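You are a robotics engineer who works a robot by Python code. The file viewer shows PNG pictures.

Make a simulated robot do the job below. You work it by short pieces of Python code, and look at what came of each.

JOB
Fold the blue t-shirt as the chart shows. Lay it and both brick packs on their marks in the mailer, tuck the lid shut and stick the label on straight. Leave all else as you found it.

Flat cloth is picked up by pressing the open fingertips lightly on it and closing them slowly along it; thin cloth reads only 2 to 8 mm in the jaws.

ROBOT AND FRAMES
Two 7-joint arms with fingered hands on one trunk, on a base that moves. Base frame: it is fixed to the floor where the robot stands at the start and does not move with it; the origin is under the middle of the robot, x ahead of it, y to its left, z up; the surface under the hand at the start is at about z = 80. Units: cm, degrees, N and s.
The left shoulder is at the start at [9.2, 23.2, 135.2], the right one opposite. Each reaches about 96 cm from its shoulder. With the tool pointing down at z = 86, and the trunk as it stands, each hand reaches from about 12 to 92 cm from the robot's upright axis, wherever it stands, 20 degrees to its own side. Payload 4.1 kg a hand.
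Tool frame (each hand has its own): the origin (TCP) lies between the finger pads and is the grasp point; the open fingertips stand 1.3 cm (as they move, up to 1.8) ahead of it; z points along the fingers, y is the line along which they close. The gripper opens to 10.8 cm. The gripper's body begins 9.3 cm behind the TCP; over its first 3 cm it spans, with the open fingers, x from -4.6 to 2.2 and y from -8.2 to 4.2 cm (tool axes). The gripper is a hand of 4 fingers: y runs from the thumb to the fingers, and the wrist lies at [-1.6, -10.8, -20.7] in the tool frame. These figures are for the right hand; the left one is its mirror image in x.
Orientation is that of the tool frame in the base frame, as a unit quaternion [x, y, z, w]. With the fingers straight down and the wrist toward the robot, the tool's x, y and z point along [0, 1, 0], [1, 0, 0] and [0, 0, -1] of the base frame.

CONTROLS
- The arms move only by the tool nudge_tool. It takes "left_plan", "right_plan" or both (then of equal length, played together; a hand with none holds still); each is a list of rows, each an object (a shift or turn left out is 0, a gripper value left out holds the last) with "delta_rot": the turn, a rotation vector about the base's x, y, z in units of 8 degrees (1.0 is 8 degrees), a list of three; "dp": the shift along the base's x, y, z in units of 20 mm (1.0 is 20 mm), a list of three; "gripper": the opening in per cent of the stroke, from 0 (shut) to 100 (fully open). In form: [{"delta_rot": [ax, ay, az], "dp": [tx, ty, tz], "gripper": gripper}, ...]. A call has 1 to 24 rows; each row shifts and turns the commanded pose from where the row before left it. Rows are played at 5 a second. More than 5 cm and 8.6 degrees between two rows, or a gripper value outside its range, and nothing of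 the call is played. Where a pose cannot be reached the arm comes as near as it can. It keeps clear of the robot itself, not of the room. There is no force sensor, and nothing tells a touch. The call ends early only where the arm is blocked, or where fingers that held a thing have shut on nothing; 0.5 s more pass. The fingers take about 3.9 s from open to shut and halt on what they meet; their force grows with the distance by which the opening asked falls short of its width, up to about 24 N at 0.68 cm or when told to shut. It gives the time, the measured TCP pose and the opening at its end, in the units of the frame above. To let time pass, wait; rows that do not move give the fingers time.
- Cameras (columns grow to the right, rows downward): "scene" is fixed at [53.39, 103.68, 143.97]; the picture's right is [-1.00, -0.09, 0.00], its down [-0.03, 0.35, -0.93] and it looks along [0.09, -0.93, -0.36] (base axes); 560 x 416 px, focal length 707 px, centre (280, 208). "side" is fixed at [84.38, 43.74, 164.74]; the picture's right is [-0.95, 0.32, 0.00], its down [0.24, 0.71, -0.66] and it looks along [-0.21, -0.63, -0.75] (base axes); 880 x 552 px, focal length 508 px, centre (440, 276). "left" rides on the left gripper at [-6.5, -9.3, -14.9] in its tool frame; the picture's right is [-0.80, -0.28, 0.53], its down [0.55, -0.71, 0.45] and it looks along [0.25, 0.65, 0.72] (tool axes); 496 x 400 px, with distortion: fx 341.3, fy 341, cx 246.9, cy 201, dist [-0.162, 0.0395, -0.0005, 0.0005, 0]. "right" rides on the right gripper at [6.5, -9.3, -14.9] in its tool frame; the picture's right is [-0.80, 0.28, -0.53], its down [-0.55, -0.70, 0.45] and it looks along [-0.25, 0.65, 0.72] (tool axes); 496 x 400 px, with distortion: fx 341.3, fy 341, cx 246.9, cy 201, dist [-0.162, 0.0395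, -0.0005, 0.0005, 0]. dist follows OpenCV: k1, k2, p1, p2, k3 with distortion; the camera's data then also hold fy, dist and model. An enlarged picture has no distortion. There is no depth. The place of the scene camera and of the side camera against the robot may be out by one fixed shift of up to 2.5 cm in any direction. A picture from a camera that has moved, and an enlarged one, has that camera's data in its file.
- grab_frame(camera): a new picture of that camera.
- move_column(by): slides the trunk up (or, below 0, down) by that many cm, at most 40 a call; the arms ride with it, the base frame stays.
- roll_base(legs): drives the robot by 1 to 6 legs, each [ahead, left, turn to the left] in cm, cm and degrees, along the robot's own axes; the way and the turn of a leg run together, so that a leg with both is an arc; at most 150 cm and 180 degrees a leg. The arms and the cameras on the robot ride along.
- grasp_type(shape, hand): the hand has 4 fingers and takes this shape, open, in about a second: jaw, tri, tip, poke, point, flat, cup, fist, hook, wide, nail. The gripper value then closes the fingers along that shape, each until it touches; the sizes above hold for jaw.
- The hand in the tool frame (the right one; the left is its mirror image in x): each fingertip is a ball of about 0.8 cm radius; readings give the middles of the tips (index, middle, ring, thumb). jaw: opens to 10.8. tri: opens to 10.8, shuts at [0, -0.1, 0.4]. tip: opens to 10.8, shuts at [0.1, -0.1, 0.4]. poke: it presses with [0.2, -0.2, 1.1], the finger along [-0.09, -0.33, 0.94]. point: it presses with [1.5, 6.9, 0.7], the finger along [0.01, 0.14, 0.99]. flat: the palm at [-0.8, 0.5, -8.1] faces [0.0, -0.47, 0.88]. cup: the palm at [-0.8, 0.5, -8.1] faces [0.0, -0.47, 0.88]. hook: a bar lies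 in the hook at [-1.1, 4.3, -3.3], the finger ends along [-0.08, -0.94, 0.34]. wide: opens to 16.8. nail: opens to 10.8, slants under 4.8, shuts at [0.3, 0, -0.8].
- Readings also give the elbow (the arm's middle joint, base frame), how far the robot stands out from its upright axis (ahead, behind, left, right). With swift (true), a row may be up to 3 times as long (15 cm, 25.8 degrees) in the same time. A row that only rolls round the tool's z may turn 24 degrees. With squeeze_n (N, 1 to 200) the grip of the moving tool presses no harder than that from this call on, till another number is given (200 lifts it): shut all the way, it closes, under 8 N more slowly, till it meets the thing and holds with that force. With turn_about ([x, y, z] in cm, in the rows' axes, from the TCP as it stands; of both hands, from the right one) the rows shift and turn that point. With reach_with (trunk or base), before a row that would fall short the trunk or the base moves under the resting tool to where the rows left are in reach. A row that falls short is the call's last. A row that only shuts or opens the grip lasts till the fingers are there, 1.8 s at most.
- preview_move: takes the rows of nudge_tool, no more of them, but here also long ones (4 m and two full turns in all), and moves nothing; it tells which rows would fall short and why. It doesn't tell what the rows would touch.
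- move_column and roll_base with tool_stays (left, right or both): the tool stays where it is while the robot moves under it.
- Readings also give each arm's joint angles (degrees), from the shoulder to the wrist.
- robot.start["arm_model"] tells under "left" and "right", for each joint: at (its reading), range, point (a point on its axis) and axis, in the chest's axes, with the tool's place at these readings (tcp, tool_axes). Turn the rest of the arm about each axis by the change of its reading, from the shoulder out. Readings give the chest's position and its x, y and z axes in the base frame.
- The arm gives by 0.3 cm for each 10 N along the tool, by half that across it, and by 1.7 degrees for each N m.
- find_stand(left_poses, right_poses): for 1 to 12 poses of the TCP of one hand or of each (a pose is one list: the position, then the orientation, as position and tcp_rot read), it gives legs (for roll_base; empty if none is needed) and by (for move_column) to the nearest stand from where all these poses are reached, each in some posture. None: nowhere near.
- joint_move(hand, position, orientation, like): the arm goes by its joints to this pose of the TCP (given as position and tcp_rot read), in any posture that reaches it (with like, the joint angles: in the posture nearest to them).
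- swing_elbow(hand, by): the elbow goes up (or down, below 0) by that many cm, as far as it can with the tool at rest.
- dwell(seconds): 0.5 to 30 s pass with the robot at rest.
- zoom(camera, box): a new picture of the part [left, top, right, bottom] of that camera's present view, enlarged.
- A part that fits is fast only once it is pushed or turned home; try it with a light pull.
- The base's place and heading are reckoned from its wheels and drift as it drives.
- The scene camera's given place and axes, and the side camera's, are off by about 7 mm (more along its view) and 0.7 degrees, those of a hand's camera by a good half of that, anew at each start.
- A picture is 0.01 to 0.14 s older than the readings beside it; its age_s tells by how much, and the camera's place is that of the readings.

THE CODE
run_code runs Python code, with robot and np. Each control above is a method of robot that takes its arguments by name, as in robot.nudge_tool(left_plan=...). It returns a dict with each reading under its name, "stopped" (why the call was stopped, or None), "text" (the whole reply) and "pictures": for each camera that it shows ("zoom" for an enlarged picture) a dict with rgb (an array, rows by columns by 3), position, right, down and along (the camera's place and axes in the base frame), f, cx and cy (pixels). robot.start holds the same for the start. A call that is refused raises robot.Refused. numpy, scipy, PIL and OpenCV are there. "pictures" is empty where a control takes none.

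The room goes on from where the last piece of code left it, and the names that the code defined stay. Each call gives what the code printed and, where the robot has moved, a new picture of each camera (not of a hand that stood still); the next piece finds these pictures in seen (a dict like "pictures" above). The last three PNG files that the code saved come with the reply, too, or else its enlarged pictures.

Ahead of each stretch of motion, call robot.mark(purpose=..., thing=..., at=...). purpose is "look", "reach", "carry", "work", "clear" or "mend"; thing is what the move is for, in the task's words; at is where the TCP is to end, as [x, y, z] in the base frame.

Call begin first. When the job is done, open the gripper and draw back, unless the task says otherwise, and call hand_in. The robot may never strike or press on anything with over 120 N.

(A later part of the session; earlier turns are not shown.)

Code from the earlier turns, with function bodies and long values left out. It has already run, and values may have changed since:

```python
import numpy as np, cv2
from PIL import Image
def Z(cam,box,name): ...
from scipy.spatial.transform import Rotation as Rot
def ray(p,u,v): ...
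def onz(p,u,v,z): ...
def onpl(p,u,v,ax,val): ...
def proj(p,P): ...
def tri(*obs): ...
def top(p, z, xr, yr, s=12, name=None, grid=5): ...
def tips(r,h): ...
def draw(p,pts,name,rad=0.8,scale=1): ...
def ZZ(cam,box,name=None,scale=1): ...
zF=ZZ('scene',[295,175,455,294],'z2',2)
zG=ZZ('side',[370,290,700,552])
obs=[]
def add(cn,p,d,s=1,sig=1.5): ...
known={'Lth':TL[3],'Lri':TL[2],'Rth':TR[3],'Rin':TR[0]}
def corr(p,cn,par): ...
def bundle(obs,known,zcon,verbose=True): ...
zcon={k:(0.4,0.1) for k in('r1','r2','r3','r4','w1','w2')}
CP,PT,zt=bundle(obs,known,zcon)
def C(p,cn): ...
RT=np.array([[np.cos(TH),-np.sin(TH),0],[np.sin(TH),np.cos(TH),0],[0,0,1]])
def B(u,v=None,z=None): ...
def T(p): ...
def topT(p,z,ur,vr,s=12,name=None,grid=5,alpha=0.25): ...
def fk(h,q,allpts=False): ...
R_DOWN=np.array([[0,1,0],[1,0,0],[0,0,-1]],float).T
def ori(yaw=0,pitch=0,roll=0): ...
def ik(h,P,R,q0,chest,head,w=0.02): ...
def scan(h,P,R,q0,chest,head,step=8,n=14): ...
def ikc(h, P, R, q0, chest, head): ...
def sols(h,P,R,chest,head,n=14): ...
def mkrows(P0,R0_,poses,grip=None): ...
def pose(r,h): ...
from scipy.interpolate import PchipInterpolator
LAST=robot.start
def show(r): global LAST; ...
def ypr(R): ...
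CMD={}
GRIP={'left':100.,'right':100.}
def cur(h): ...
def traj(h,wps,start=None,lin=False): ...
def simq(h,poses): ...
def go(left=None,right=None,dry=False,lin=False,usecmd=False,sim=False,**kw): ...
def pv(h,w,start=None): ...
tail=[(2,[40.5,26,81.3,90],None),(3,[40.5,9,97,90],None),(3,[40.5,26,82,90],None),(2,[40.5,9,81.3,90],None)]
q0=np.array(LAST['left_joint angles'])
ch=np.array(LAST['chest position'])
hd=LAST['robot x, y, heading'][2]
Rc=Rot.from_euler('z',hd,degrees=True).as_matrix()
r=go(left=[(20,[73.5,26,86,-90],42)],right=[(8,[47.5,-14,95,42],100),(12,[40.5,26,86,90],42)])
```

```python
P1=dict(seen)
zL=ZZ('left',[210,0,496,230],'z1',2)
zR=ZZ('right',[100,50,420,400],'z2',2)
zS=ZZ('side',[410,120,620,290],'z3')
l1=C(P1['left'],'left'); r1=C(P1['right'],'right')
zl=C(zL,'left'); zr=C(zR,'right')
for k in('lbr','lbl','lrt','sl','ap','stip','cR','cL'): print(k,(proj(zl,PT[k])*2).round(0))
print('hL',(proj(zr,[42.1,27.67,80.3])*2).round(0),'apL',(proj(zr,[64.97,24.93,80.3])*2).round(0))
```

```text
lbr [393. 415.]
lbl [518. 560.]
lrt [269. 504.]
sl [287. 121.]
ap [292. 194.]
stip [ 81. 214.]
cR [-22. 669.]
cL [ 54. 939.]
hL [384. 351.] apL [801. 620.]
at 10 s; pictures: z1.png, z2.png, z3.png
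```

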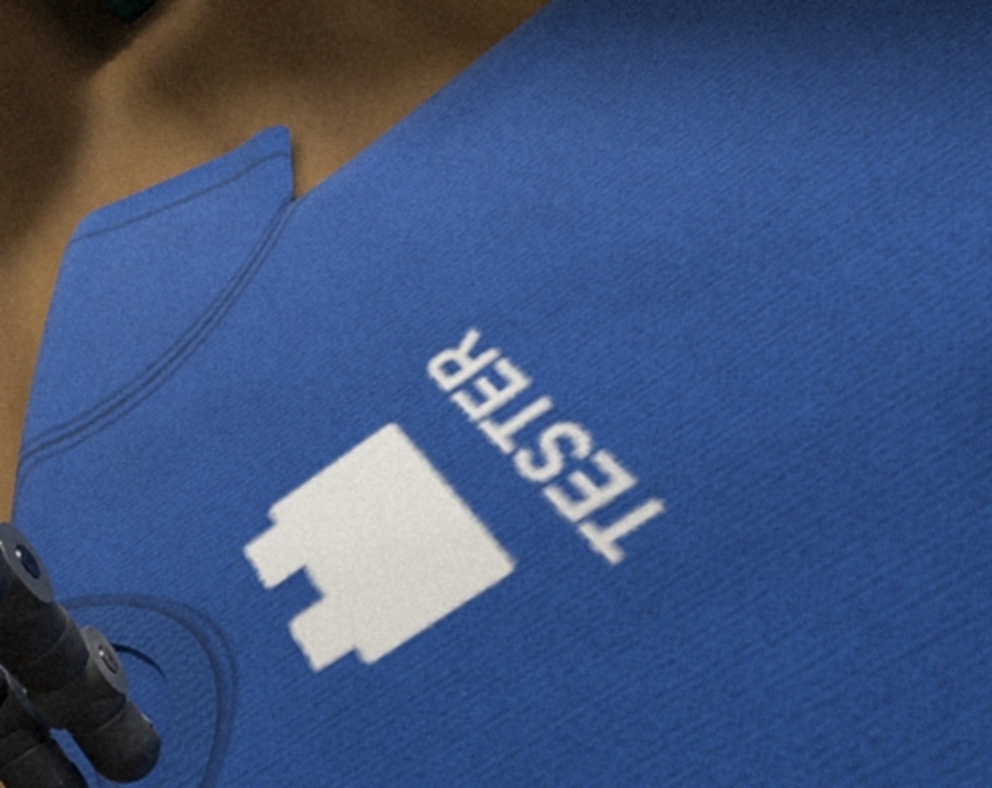

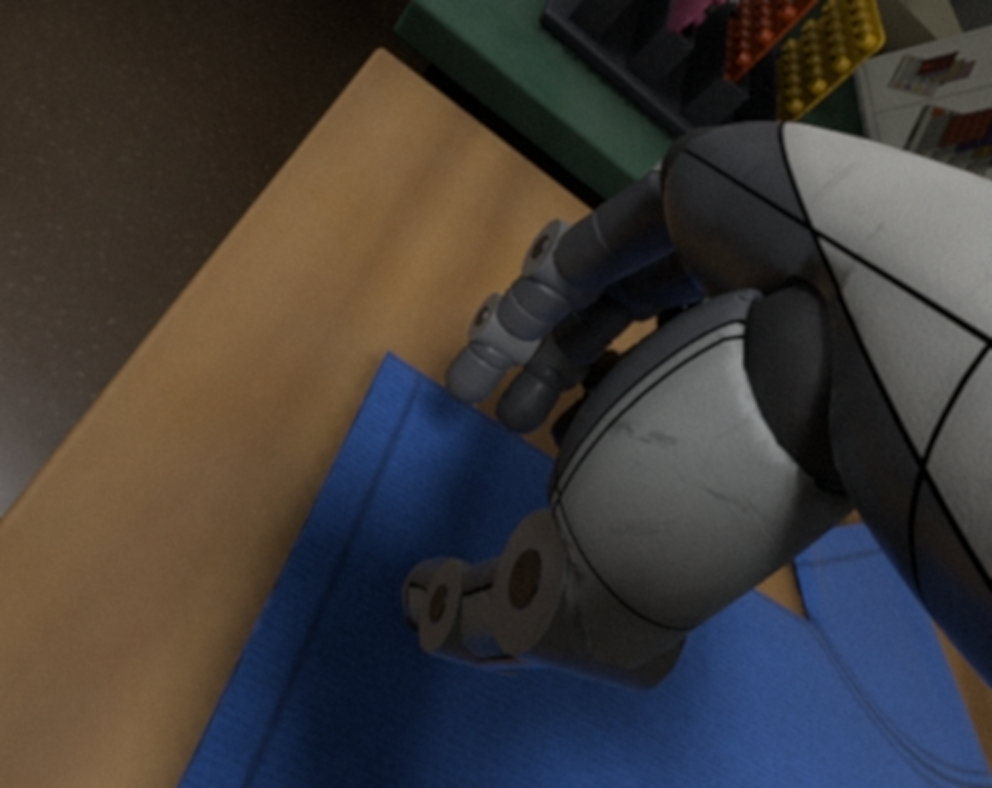

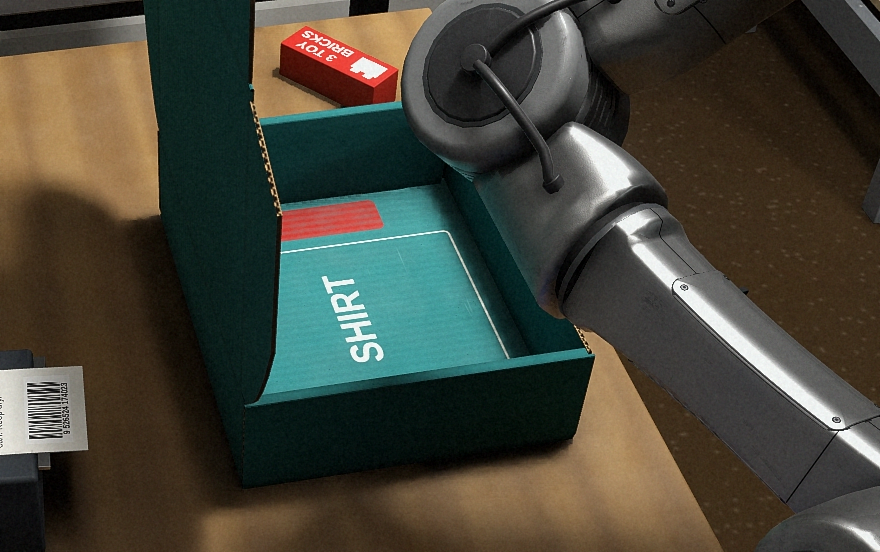

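```python
add('left',zL,dict(lbr=(394,422),lbl=(516,568),lrt=(268,511),sl=(289,126),ap=(293,200),stip=(83,217)),2,sig=1.2)
add('right',zR,dict(hL=(388,351),apL=(806,619)),2,sig=1.2)
add('side',zG,dict(hL=(714,411),apL=(424,479)))
add('side',zS,dict(tfl=(594,352),tbl=(244,404),bbl=(243,488),bfl=(573,439),w2=(447,231),r3=(375,200),r4=(384,228)),sig=1.5)
add('scene',zF,dict(tfl=(980,543),tbl=(131,474),bbl=(127,724),bfl=(956,802)),2)
zcon.update(hL=(0.4,0.2),apL=(0.4,0.2),bbl=(0.1,0.15),bfl=(0.1,0.15))
CP,PT,zt=bundle(obs,known,zcon)
for k in PT: print(k,T(PT[k]).round(2))
```

```text
cost 11.916952539930044 shift [ 0.53 -0.83 -0.54] zt 79.86
scene [-0.09 -0.25  1.17  0.23  0.35  0.25]
side [-1.14  0.47  1.31 -0.21  0.02  0.12]
left [ 0.08  0.14 -0.3  -0.13  0.07  0.21]
right [-0.11  0.04  0.21 -0.   -0.02  0.11]
ap [61.23 -5.39 80.21]
apL [65.05 24.99 80.31]
bbl [ 58.15 -26.75  80.01]
bfl [ 34.82 -23.59  80.04]
cL [80.6  12.64 80.2 ]
cR [79.33  2.56 80.15]
hL [42.15 27.73 80.27]
hR [38.28 -2.09 80.28]
lbl [65.81 12.6  80.34]
lbr [64.99  6.33 80.41]
lrt [69.06  5.7  80.34]
p1 [ 35.48 -73.26  82.94]
p2 [ 38.54 -71.17  83.16]
r1 [ 48.14 -53.44  80.26]
r2 [ 48.47 -49.97  80.26]
r3 [ 37.76 -52.16  80.27]
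r4 [ 38.23 -48.74  80.23]
sl [59.19 -8.67 80.49]
stip [ 66.43 -14.74  80.37]
tbl [ 58.16 -26.99  87.83]
tfl [ 34.68 -23.86  87.95]
tfr [ 30.91 -53.23  87.95]
w1 [ 53.39 -49.18  80.27]
w2 [ 33.73 -46.72  80.28]
[]
ap [61.42  2.43 80.21]
apL [61.35 33.05 80.31]
bbl [ 61.08 -19.15  80.01]
bfl [ 37.54 -18.98  80.04]
cL [78.34 22.78 80.2 ]
cR [78.36 12.62 80.15]
hL [38.29 32.86 80.27]
hR [38.24  2.79 80.28]
lbl [63.68 20.86 80.34]
lbr [63.66 14.54 80.41]
lrt [67.78 14.43 80.34]
p1 [ 44.5  -68.15  82.94]
p2 [ 47.27 -65.7   83.16]
r1 [ 54.54 -46.89  80.26]
r2 [ 54.43 -43.4   80.26]
r3 [ 44.08 -46.94  80.27]
r4 [ 44.11 -43.49  80.23]
sl [59.81 -1.08 80.49]
stip [67.76 -6.18 80.37]
tbl [ 61.12 -19.38  87.83]
tfl [ 37.43 -19.26  87.95]
tfr [ 37.42 -48.87  87.95]
w1 [ 59.21 -42.    80.27]
w2 [ 39.39 -42.06  80.28]
at 10 s; pictures: none, as the robot has not moved
```

```python
robot.mark(purpose='reach',thing='blue t-shirt, left fold line',at=B(73.4,26.1,81.1).round(1).tolist())
r=go(left=[(4,[73.4,26.1,82.2,-90],None),(3,[73.4,26.1,81.1,-90],None)],right=[(4,[40.1,26.1,82.2,90],None),(3,[40.1,26.1,81.1,90],None)])
```

```text
t=12.4 stopped=None
left: T[73.43, 26.04, 81.41] yaw -89.7 z[0.002, 0.002, -1.0] gap 4.54 q[64, 37, -107, 50, -21, 44, 74] elbow[49.0, 48.0, 121.0]
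      tips [[-0.83, 2.86, 0.45], [1.03, 2.97, 0.4], [2.72, 3.06, -0.07], [0.27, -3.11, 0.27]]
right: T[40.07, 26.13, 81.38] yaw 90.3 z[0.008, 0.005, -1.0] gap 4.54 q[47, 17, -97, 109, 26, -47, 26] elbow[44.0, -18.0, 108.0]
      tips [[0.73, 2.91, 0.42], [-1.01, 2.99, 0.37], [-2.63, 3.06, -0.06], [-0.34, -3.05, 0.32]]
base [8.58, 9.04, -6.8] chest [8.96, 8.75, 132.82] out [72.0, 29.0, 46.0, 35.0]
at 13 s; pictures: scene, right, left, side
```

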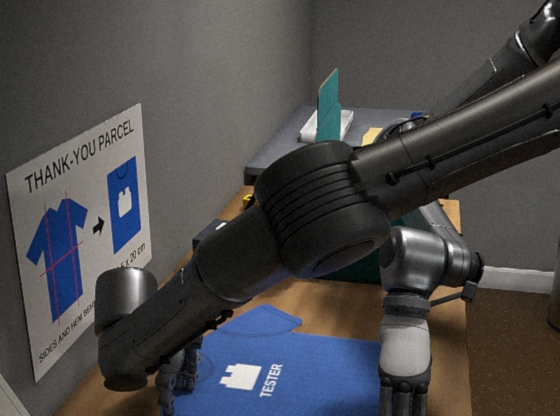

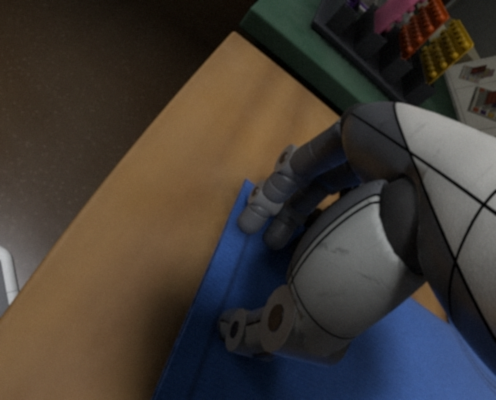

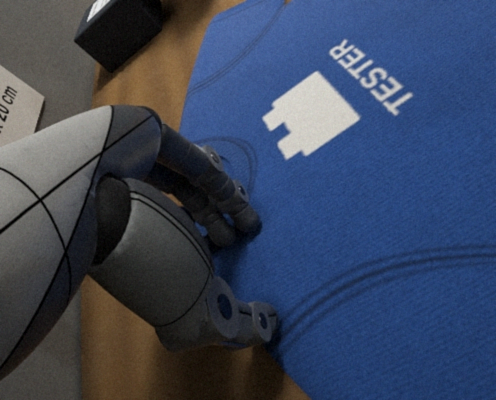

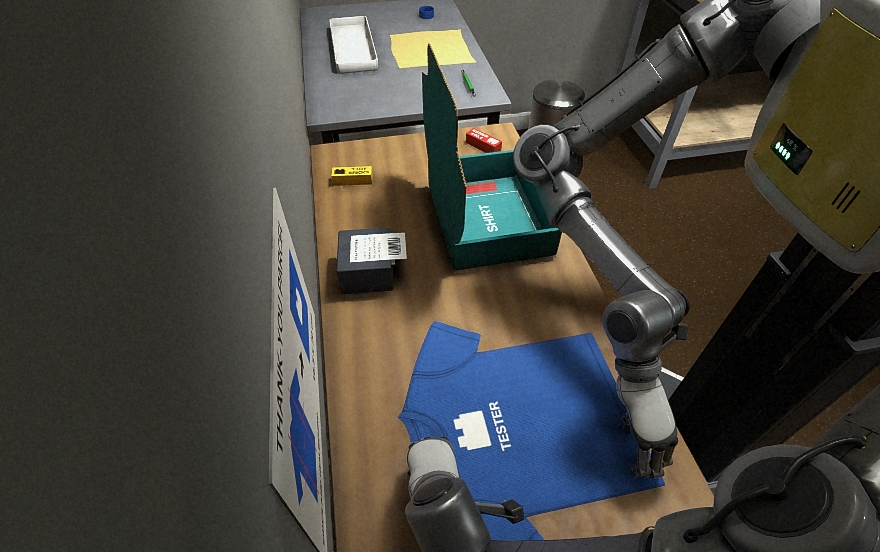

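```python
robot.mark(purpose='work',thing='blue t-shirt, left side fold',at=B(73.4,26.1,81.3).round(1).tolist())
r=go(left=[(1,[73.4,26.1,81.1,-90,1.5],42),(11,[73.4,26.1,81.1,-90,1.5],0),(2,[73.4,26.1,81.1,-90,1.5],0)],
     right=[(1,[40.1,26.1,81.1,90,1.5],42),(11,[40.1,26.1,81.1,90,1.5],0),(2,[40.1,26.1,81.1,90,1.5],0)],usecmd=True,lin=True)
```

```text
t=17.5 stopped=None
left: T[73.53, 26.1, 81.34] yaw -89.6 z[0.004, -0.024, -1.0] gap 1.0 q[63, 37, -106, 49, -20, 44, 72] elbow[49.0, 48.0, 120.0]
      tips [[-1.0, 1.16, 0.3], [0.97, 1.35, 0.38], [2.78, 0.85, 0.05], [-0.15, -0.35, -0.02]]
right: T[40.15, 26.04, 81.27] yaw 90.2 z[0.002, 0.028, -1.0] gap 0.81 q[46, 18, -96, 109, 25, -46, 26] elbow[44.0, -19.0, 107.0]
      tips [[0.93, 1.02, 0.32], [-1.06, 1.21, 0.34], [-2.71, 0.72, -0.07], [0.22, -0.38, 0.07]]
base [8.58, 9.04, -6.8] chest [9.04, 8.76, 132.8] out [72.0, 29.0, 46.0, 36.0]
at 18 s; pictures: scene, right, left, side
```

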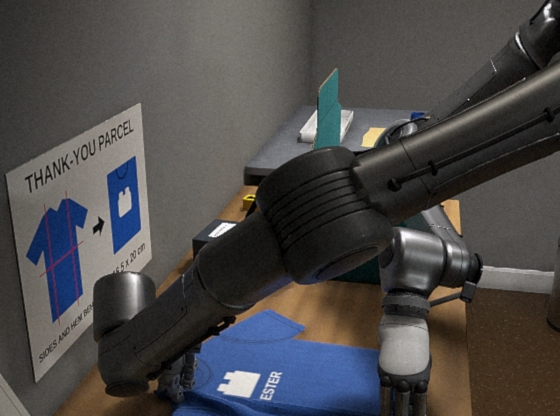

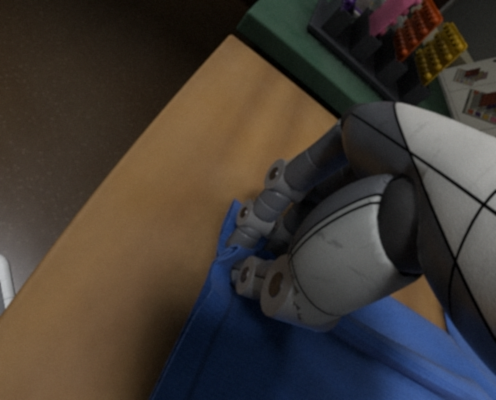

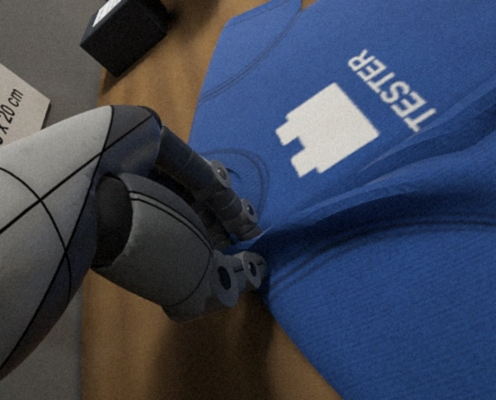

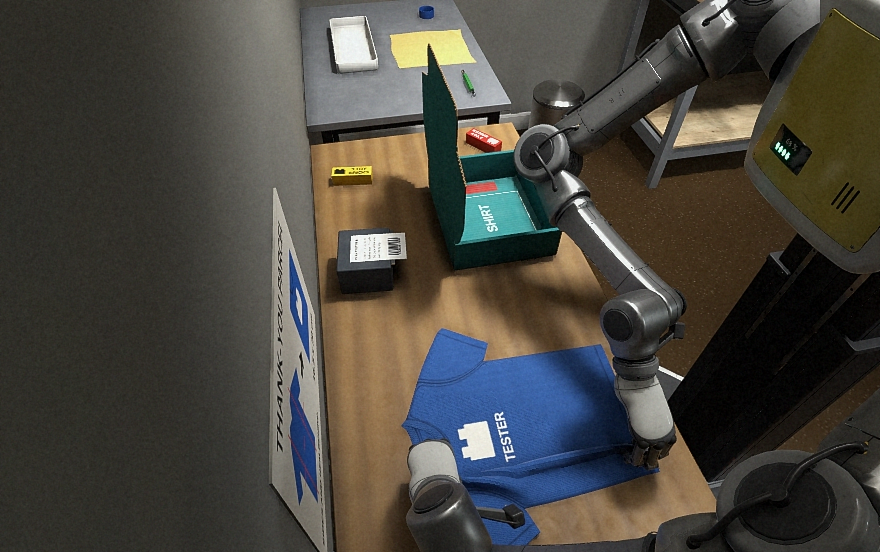

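```python
robot.mark(purpose='work',thing='blue t-shirt, left side fold',at=B(73.6,17,96.5).round(1).tolist())
r=go(left=[(4,[73.5,25.3,84,-90,0],None),(12,[73.6,17,96.5,-90,0],None)],
     right=[(4,[40.0,25.3,84,90,0],None),(12,[39.9,17,96.5,90,0],None)],usecmd=True)
```

```text
t=21.7 stopped=None
left: T[73.57, 16.95, 96.57] yaw -89.8 z[0.0, -0.002, -1.0] gap 0.84 q[83, 41, -112, 70, -24, 38, 93] elbow[52.0, 47.0, 133.0]
      tips [[-0.84, 1.19, 0.45], [0.87, 1.22, 0.35], [2.86, 0.64, 0.18], [-0.15, -0.35, -0.02]]
right: T[40.02, 16.91, 96.55] yaw 90.1 z[0.006, -0.002, -1.0] gap 0.78 q[58, 34, -91, 138, 34, -58, 33] elbow[48.0, -27.0, 117.0]
      tips [[0.93, 1.02, 0.32], [-1.06, 1.21, 0.34], [-2.7, 0.74, 0.02], [0.22, -0.38, 0.07]]
base [8.58, 9.04, -6.8] chest [9.14, 8.71, 132.84] out [73.0, 29.0, 46.0, 45.0]
at 22 s; pictures: scene, right, left, side
```

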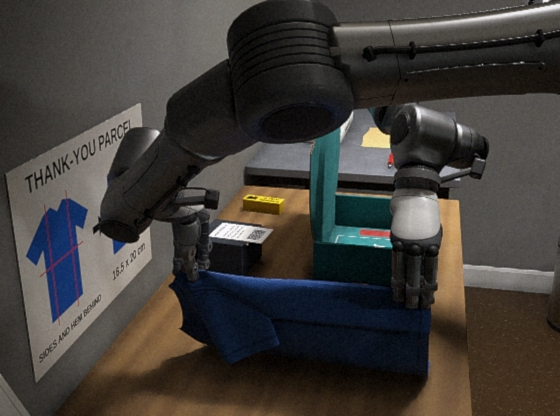

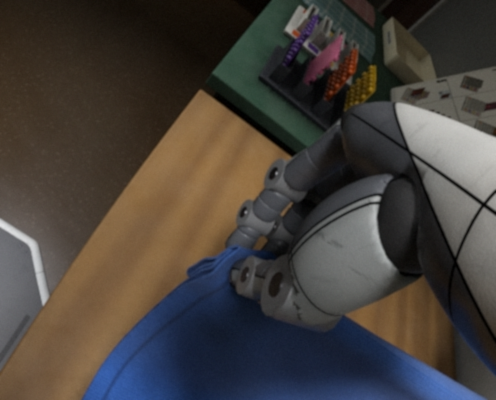

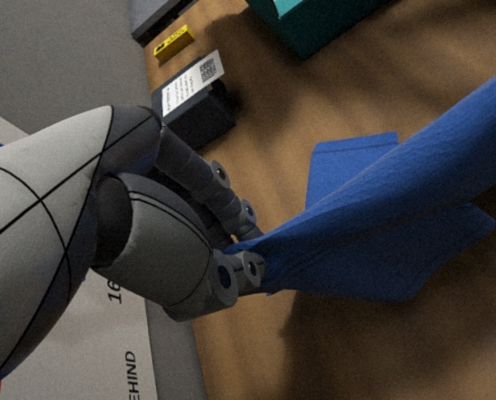

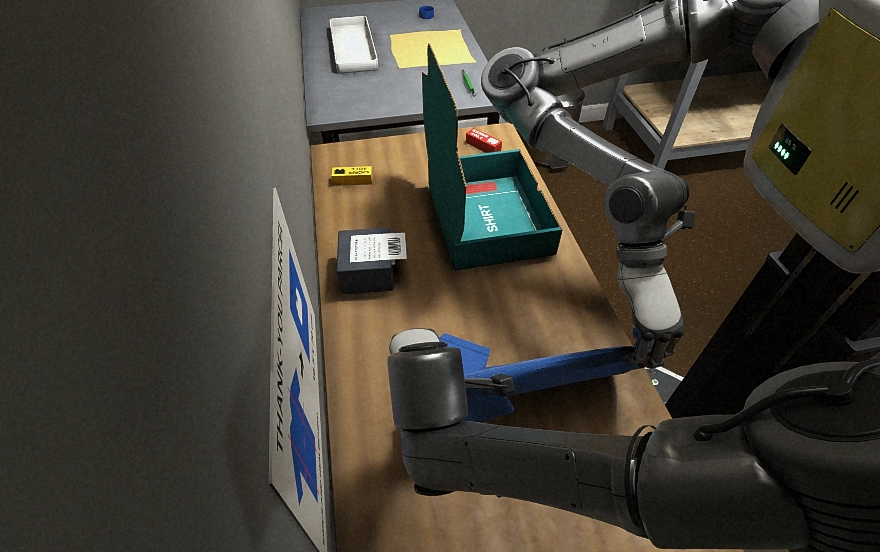

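```python
z1=ZZ('scene',[160,230,440,416],'z1',2)
z2=ZZ('right',[80,200,330,400],'z2',2)
z3=ZZ('side',[400,300,700,460],'z3')
```

```text
at 23 s; pictures: z1.png, z2.png, z3.png
```

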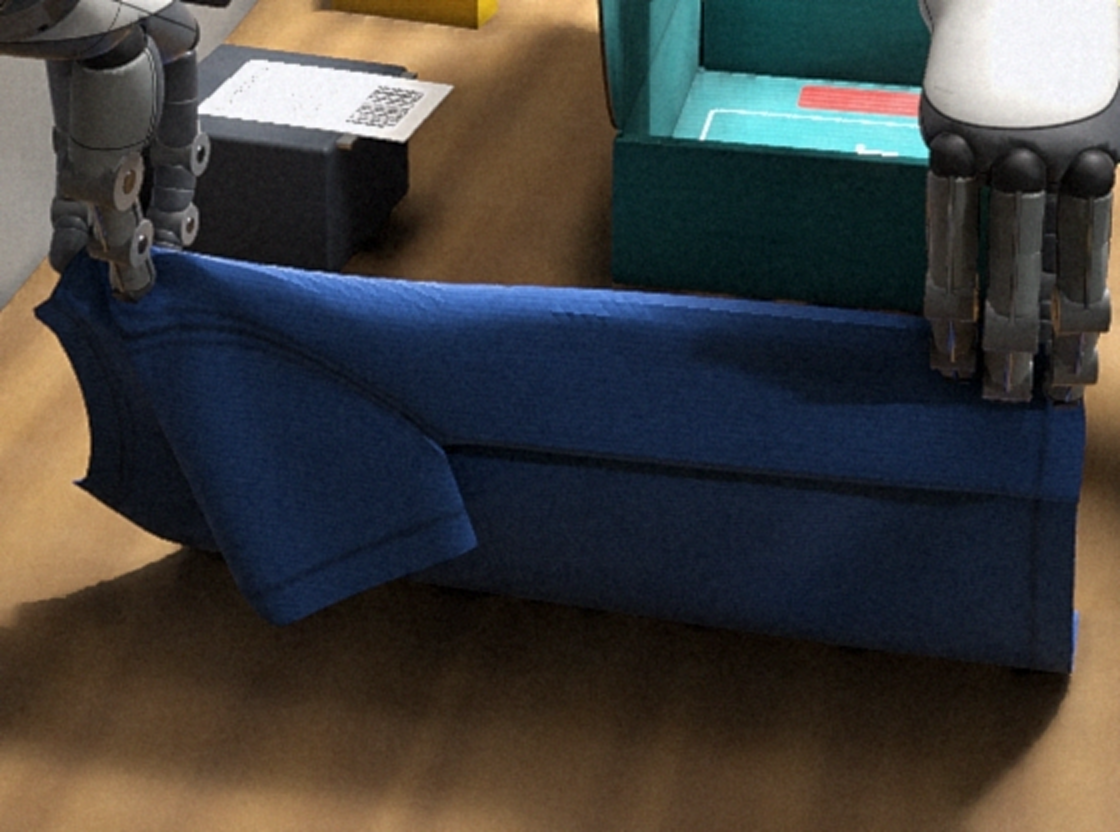

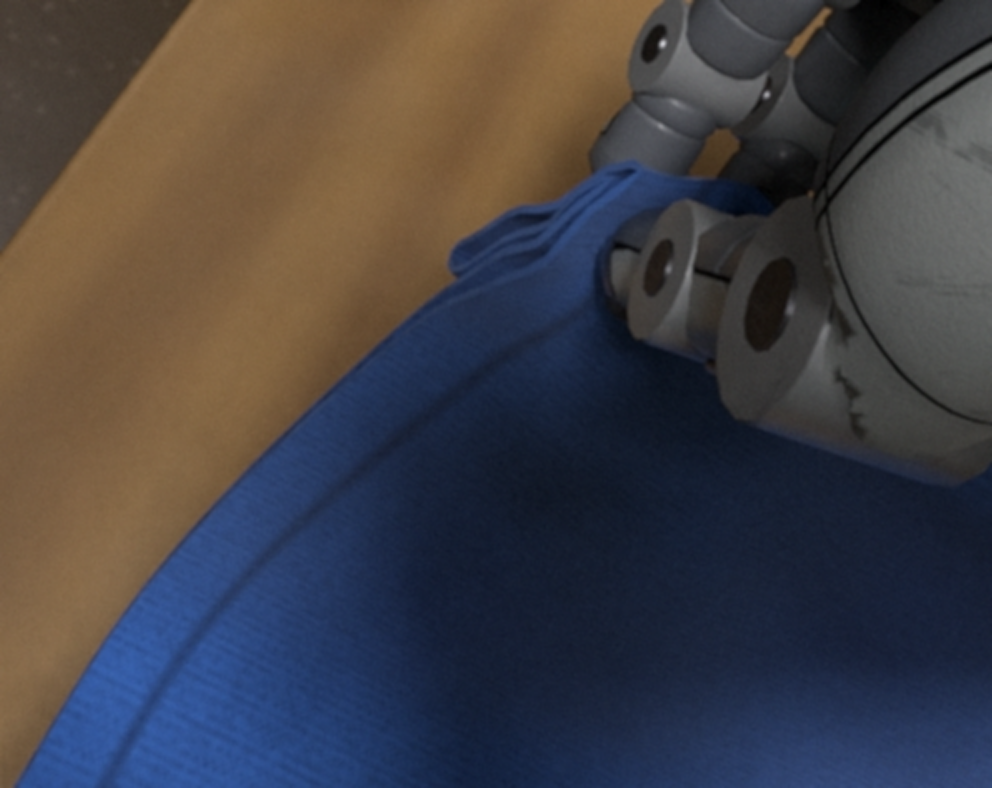

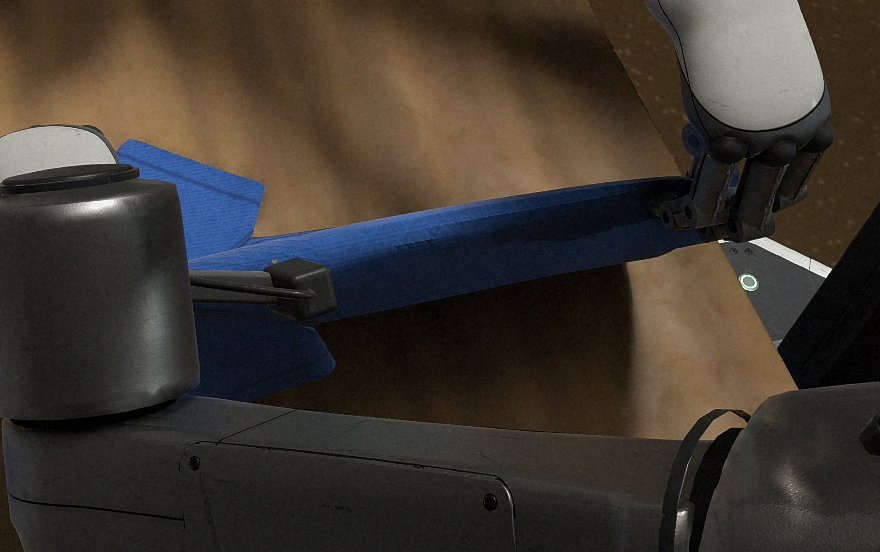

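```python
l=C(seen['left'],'left'); a=C(z1,'scene'); b=C(z3,'side')
def TT(*o):
    X,e=tri(*o); return T(X).round(2),e
print('tip',TT((a,141,313),(l,405,302)))
print('low',TT((a,239,272.5),(l,493,220),(b,335,372)))
print('armpit',TT((a,222.5,225),(b,313,325)))
print('flap hem corner',TT((a,539,250),(C(z2,'right'),226,133)))
print('other sleeve',T(onz(b,133,140,80.3)).round(1),T(onz(b,265,183,80.3)).round(1))
```

```text
tip (array([67.65, 19.09, 83.11]), [0.23, 0.23])
low (array([59.89, 18.88, 87.45]), [0.18, 0.23, 0.36])
armpit (array([61.22, 17.98, 90.95]), [0.02, 0.02])
flap hem corner (array([38.22, 17.5 , 91.45]), [0.16, 0.16])
other sleeve [66.5 -2.8 80.3] [58.8  2.3 80.3]
at 23 s; pictures: none, as the robot has not moved
```

```python
robot.mark(purpose='work',thing='blue t-shirt, left side fold',at=B(73.6,30.5,82).round(1).tolist())
path=[(5,15,94,14),(6,20.5,89.8,21),(6,26,85,25),(6,30.5,82,25)]
r=go(left=[(n,[73.6,v,z,-90,t],None) for n,v,z,t in path],right=[(n,[39.9,v,z,90,-t],None) for n,v,z,t in path],usecmd=True)
```

```text
t=28.0 stopped=None
left: T[73.78, 30.56, 81.9] yaw -89.9 z[0.002, -0.419, -0.908] gap 0.41 q[52, 30, -96, 21, -3, 75, 51] elbow[45.0, 46.0, 113.0]
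      tips [[-0.63, 1.29, 0.52], [0.97, 1.12, 0.44], [2.8, 0.54, 0.08], [-0.15, -0.38, 0.11]]
right: T[39.95, 30.46, 82.05] yaw 90.3 z[0.002, -0.421, -0.907] gap 0.41 q[64, -2, -100, 95, 52, -66, 29] elbow[48.0, -3.0, 114.0]
      tips [[1.08, 0.93, 0.4], [-1.03, 1.0, 0.39], [-2.81, 0.46, 0.13], [0.14, -0.57, 0.24]]
base [8.58, 9.04, -6.8] chest [9.12, 8.87, 132.87] out [73.0, 29.0, 46.0, 32.0]
at 28 s; pictures: scene, right, left, side
```

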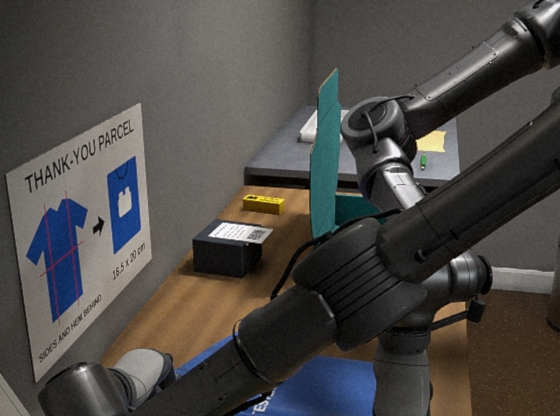

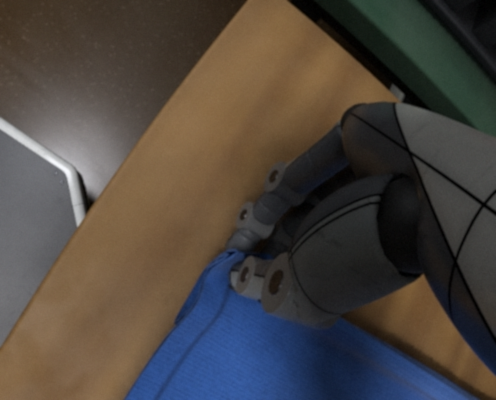

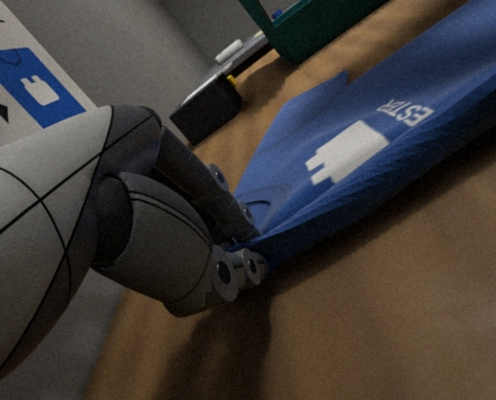

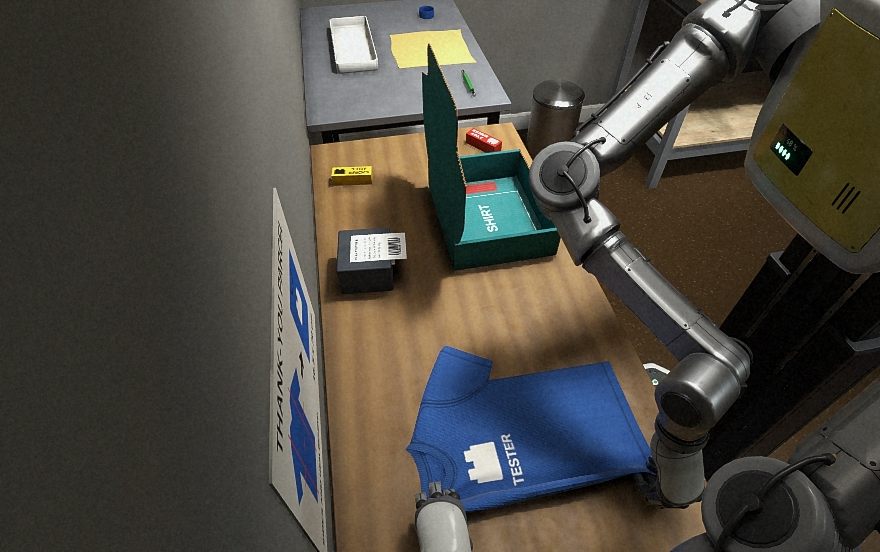

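```python
z1=ZZ('side',[390,330,700,552],'z1')
z2=ZZ('right',[100,220,330,400],'z2',2)
z3=ZZ('left',[200,0,496,300],'z3',2)
```

```text
at 28 s; pictures: z1.png, z2.png, z3.png
```

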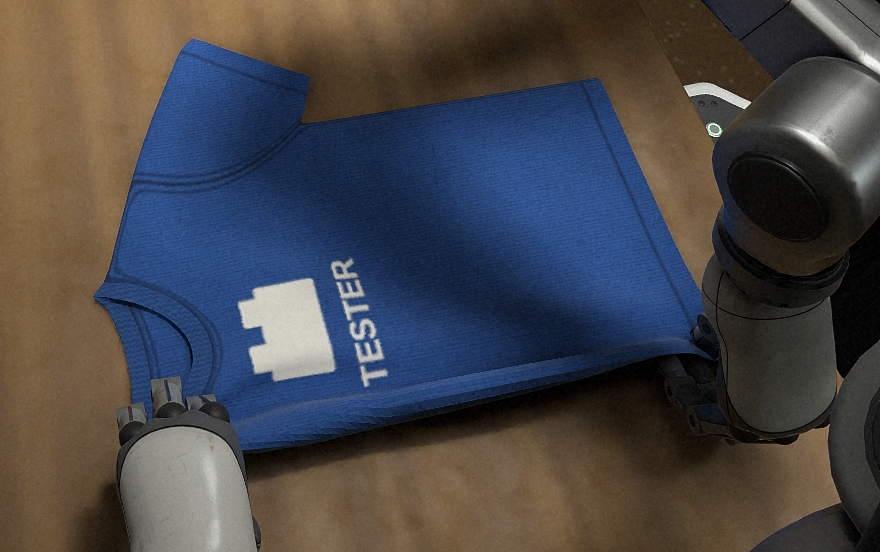

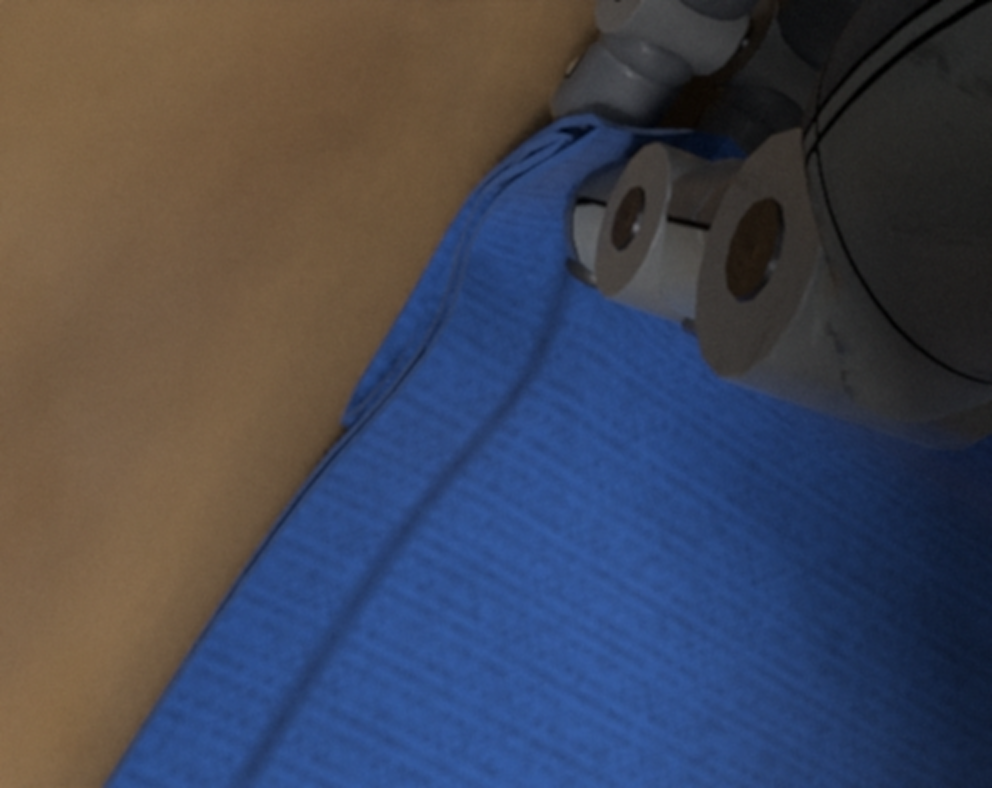

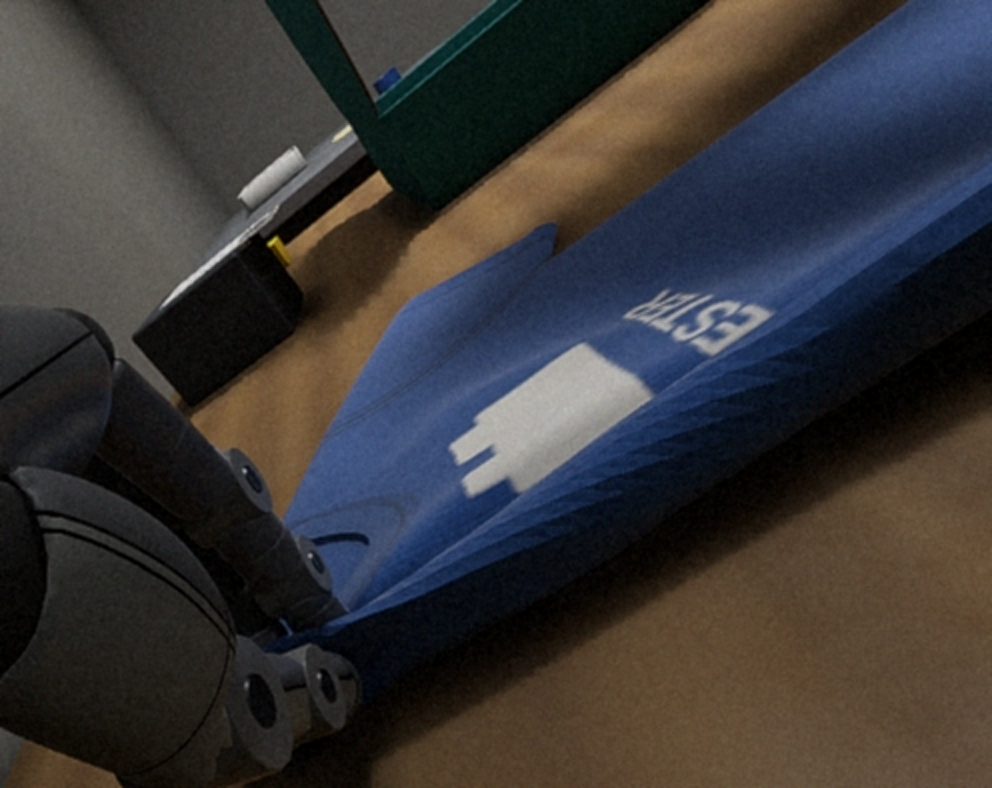

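```python
b=C(z1,'side')
for n,(u,v) in dict(hR=(598,79),ap=(302,124),cR=(94,297),lbr=(313,278),stip=(192,39)).items(): print(n,T(onz(b,u,v,80.3)).round(2))
vR=T(onz(b,598,79,80.3))[1]+6.6
robot.mark(purpose='clear',thing='blue t-shirt',at=B(73.6,31.5,87).round(1).tolist())
path=[(4,31.2,82.5,25,18),(4,31.6,84.5,20,36),(4,29,87.5,10,42),(8,vR,86,0,42)]
r=go(left=[(n,[73.6,v,z,-90,t],g) for n,v,z,t,g in path],right=[(n,[39.9,v,z,90,-t],g) for n,v,z,t,g in path],usecmd=True)
```

```text
hR [37.65  9.72 80.3 ]
ap [60.73  8.88 80.3 ]
cR [77.92 18.72 80.3 ]
lbr [63.13 20.43 80.3 ]
stip [67.16 -0.09 80.3 ]
t=32.8 stopped=None
left: T[73.67, 16.33, 86.04] yaw -89.8 z[-0.0, 0.006, -1.0] gap 4.29 q[71, 32, -108, 56, -26, 39, 87] elbow[51.0, 44.0, 124.0]
      tips [[-0.9, 3.0, 0.41], [0.95, 3.01, 0.36], [2.85, 3.02, 0.0], [0.31, -3.02, 0.31]]
right: T[39.95, 16.33, 86.01] yaw 90.1 z[0.006, 0.0, -1.0] gap 4.35 q[50, 33, -99, 126, 24, -48, 28] elbow[45.0, -28.0, 112.0]
      tips [[0.82, 3.07, 0.35], [-1.01, 2.96, 0.46], [-2.79, 3.09, 0.19], [-0.32, -2.97, 0.28]]
base [8.58, 9.04, -6.8] chest [9.12, 8.74, 132.9] out [73.0, 29.0, 43.0, 45.0]
at 33 s; pictures: scene, right, left, side
```

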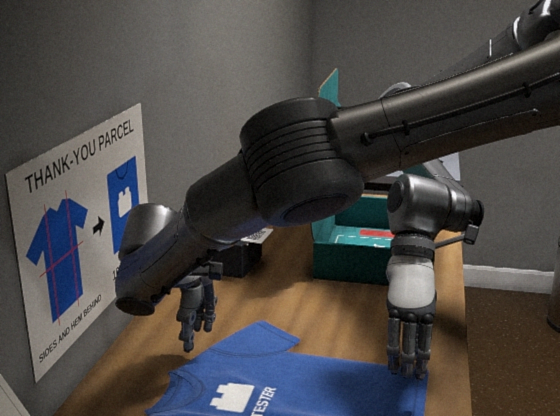

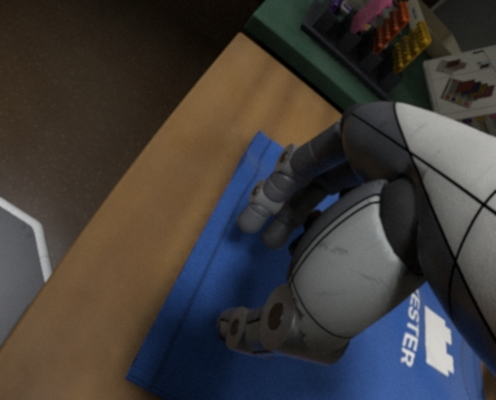

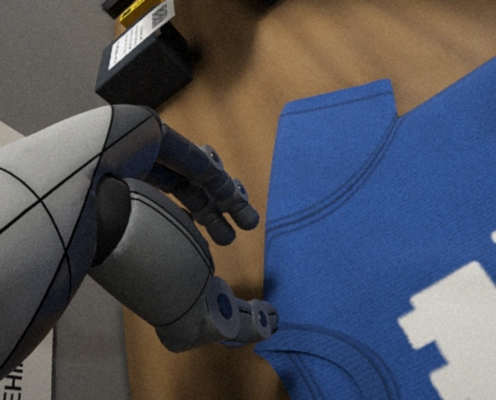

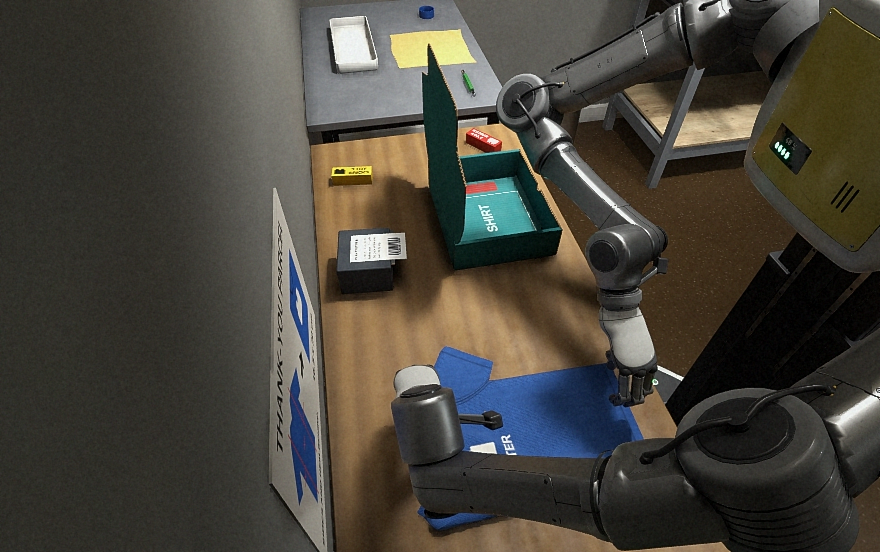

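```python
def views(name,ur=(30,85),vr=(-5,45),z=80.4,s=11,cams=('side','left','right','scene'),pics=None):
    pics=pics or seen
    ims=[topT(C(pics[c],c),z,ur,vr,s=s) for c in cams]
    im=np.hstack(ims) if len(ims)<4 else np.vstack([np.hstack(ims[:2]),np.hstack(ims[2:])])
    Image.fromarray(im).save(name+'.png')
views('z1')
z2=ZZ('side',[400,440,600,552],'z2')
z3=ZZ('right',[100,100,330,400],'z3',2)
```

```text
at 33 s; pictures: z1.png, z2.png, z3.png
```

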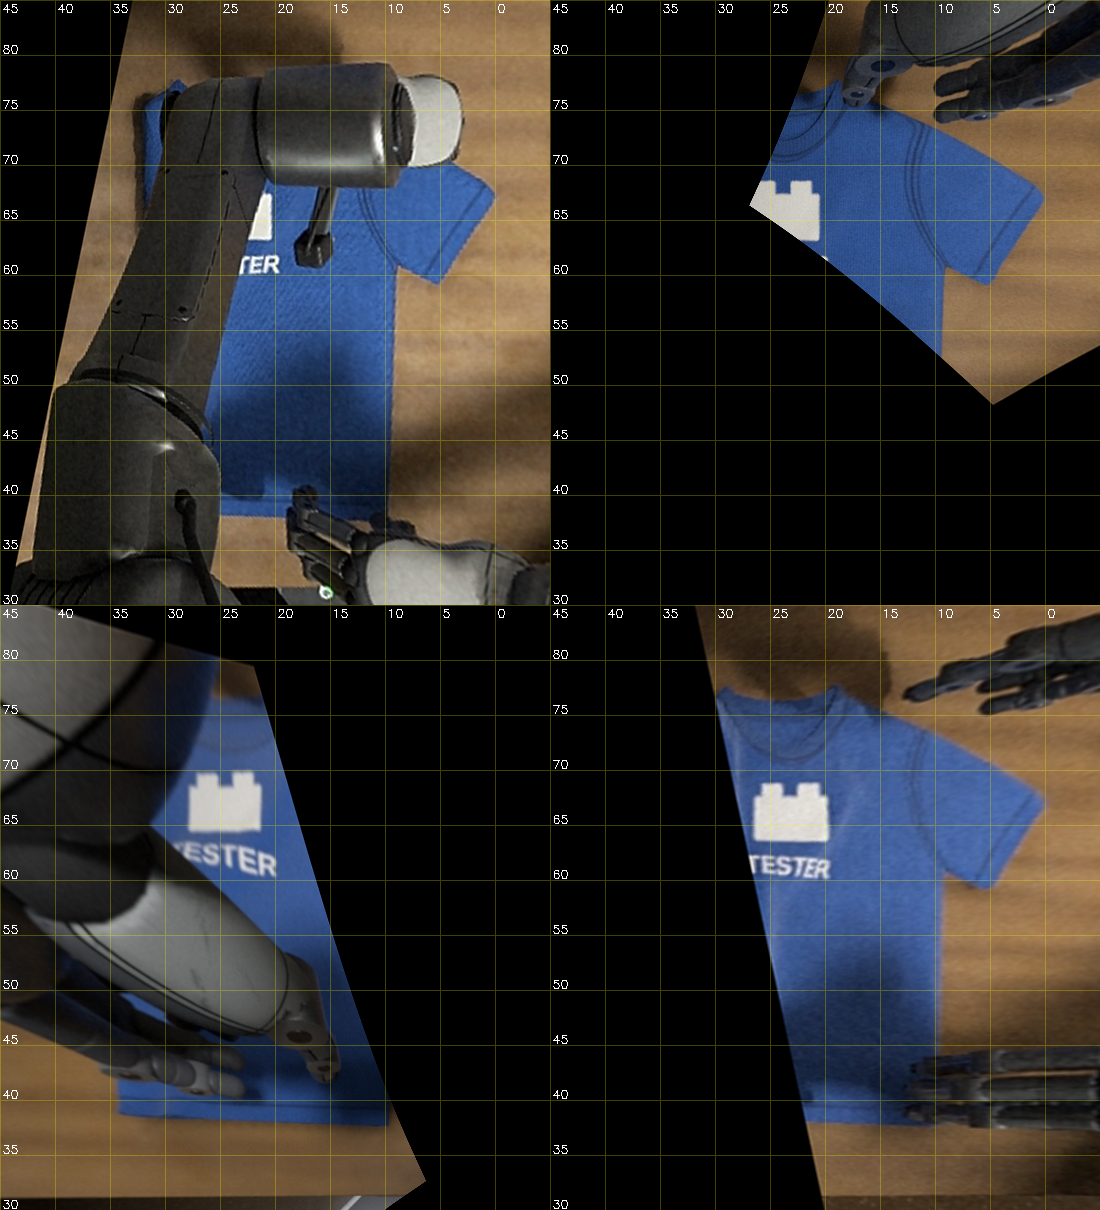

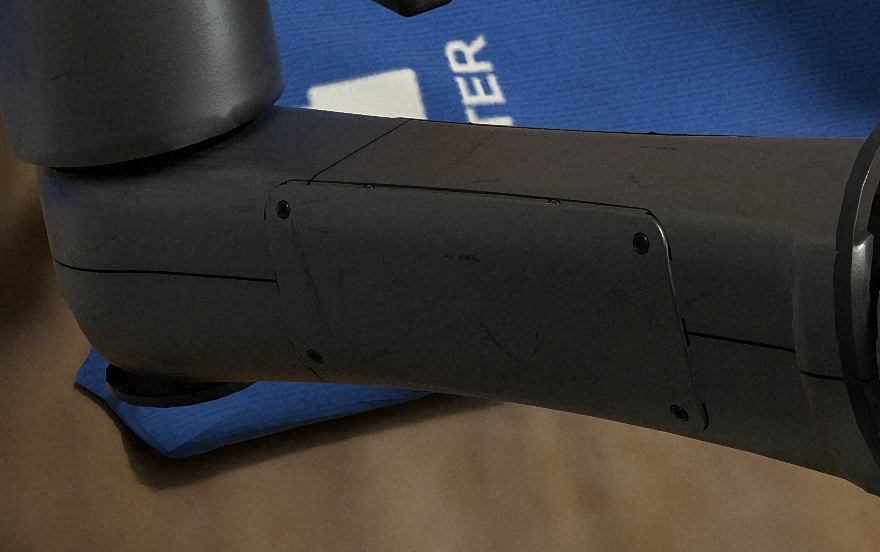

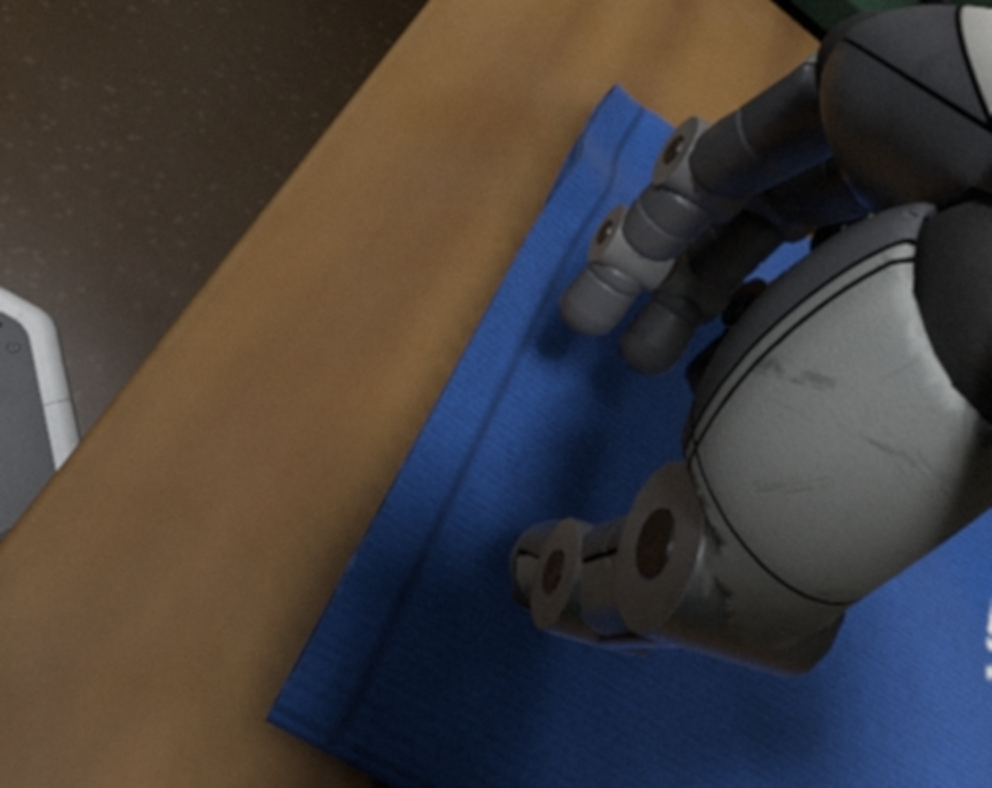

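```python
robot.mark(purpose='reach',thing='blue t-shirt, right fold line',at=B(73.0,15.7,81.1).round(1).tolist())
r=go(left=[(4,[73.0,15.7,82.2,-90,1.5],None),(3,[73.0,15.7,81.1,-90,1.5],None)],right=[(4,[39.7,16.6,82.2,90,1.5],None),(3,[39.7,16.6,81.1,90,1.5],None)],usecmd=True)
```

```text
t=34.6 stopped=None
left: T[73.06, 15.65, 81.46] yaw -89.8 z[0.001, -0.022, -1.0] gap 4.35 q[65, 28, -106, 49, -24, 40, 81] elbow[50.0, 43.0, 120.0]
      tips [[-0.9, 3.0, 0.41], [0.95, 3.01, 0.36], [2.85, 3.02, 0.0], [0.34, -3.15, 0.38]]
right: T[39.74, 16.56, 81.42] yaw 90.2 z[0.004, 0.024, -1.0] gap 4.4 q[45, 32, -99, 119, 21, -42, 25] elbow[43.0, -28.0, 110.0]
      tips [[0.82, 3.07, 0.35], [-1.01, 2.96, 0.46], [-2.79, 3.09, 0.19], [-0.3, -3.15, 0.33]]
base [8.58, 9.04, -6.8] chest [8.95, 8.67, 132.93] out [72.0, 29.0, 41.0, 45.0]
at 35 s; pictures: scene, right, left, side
```

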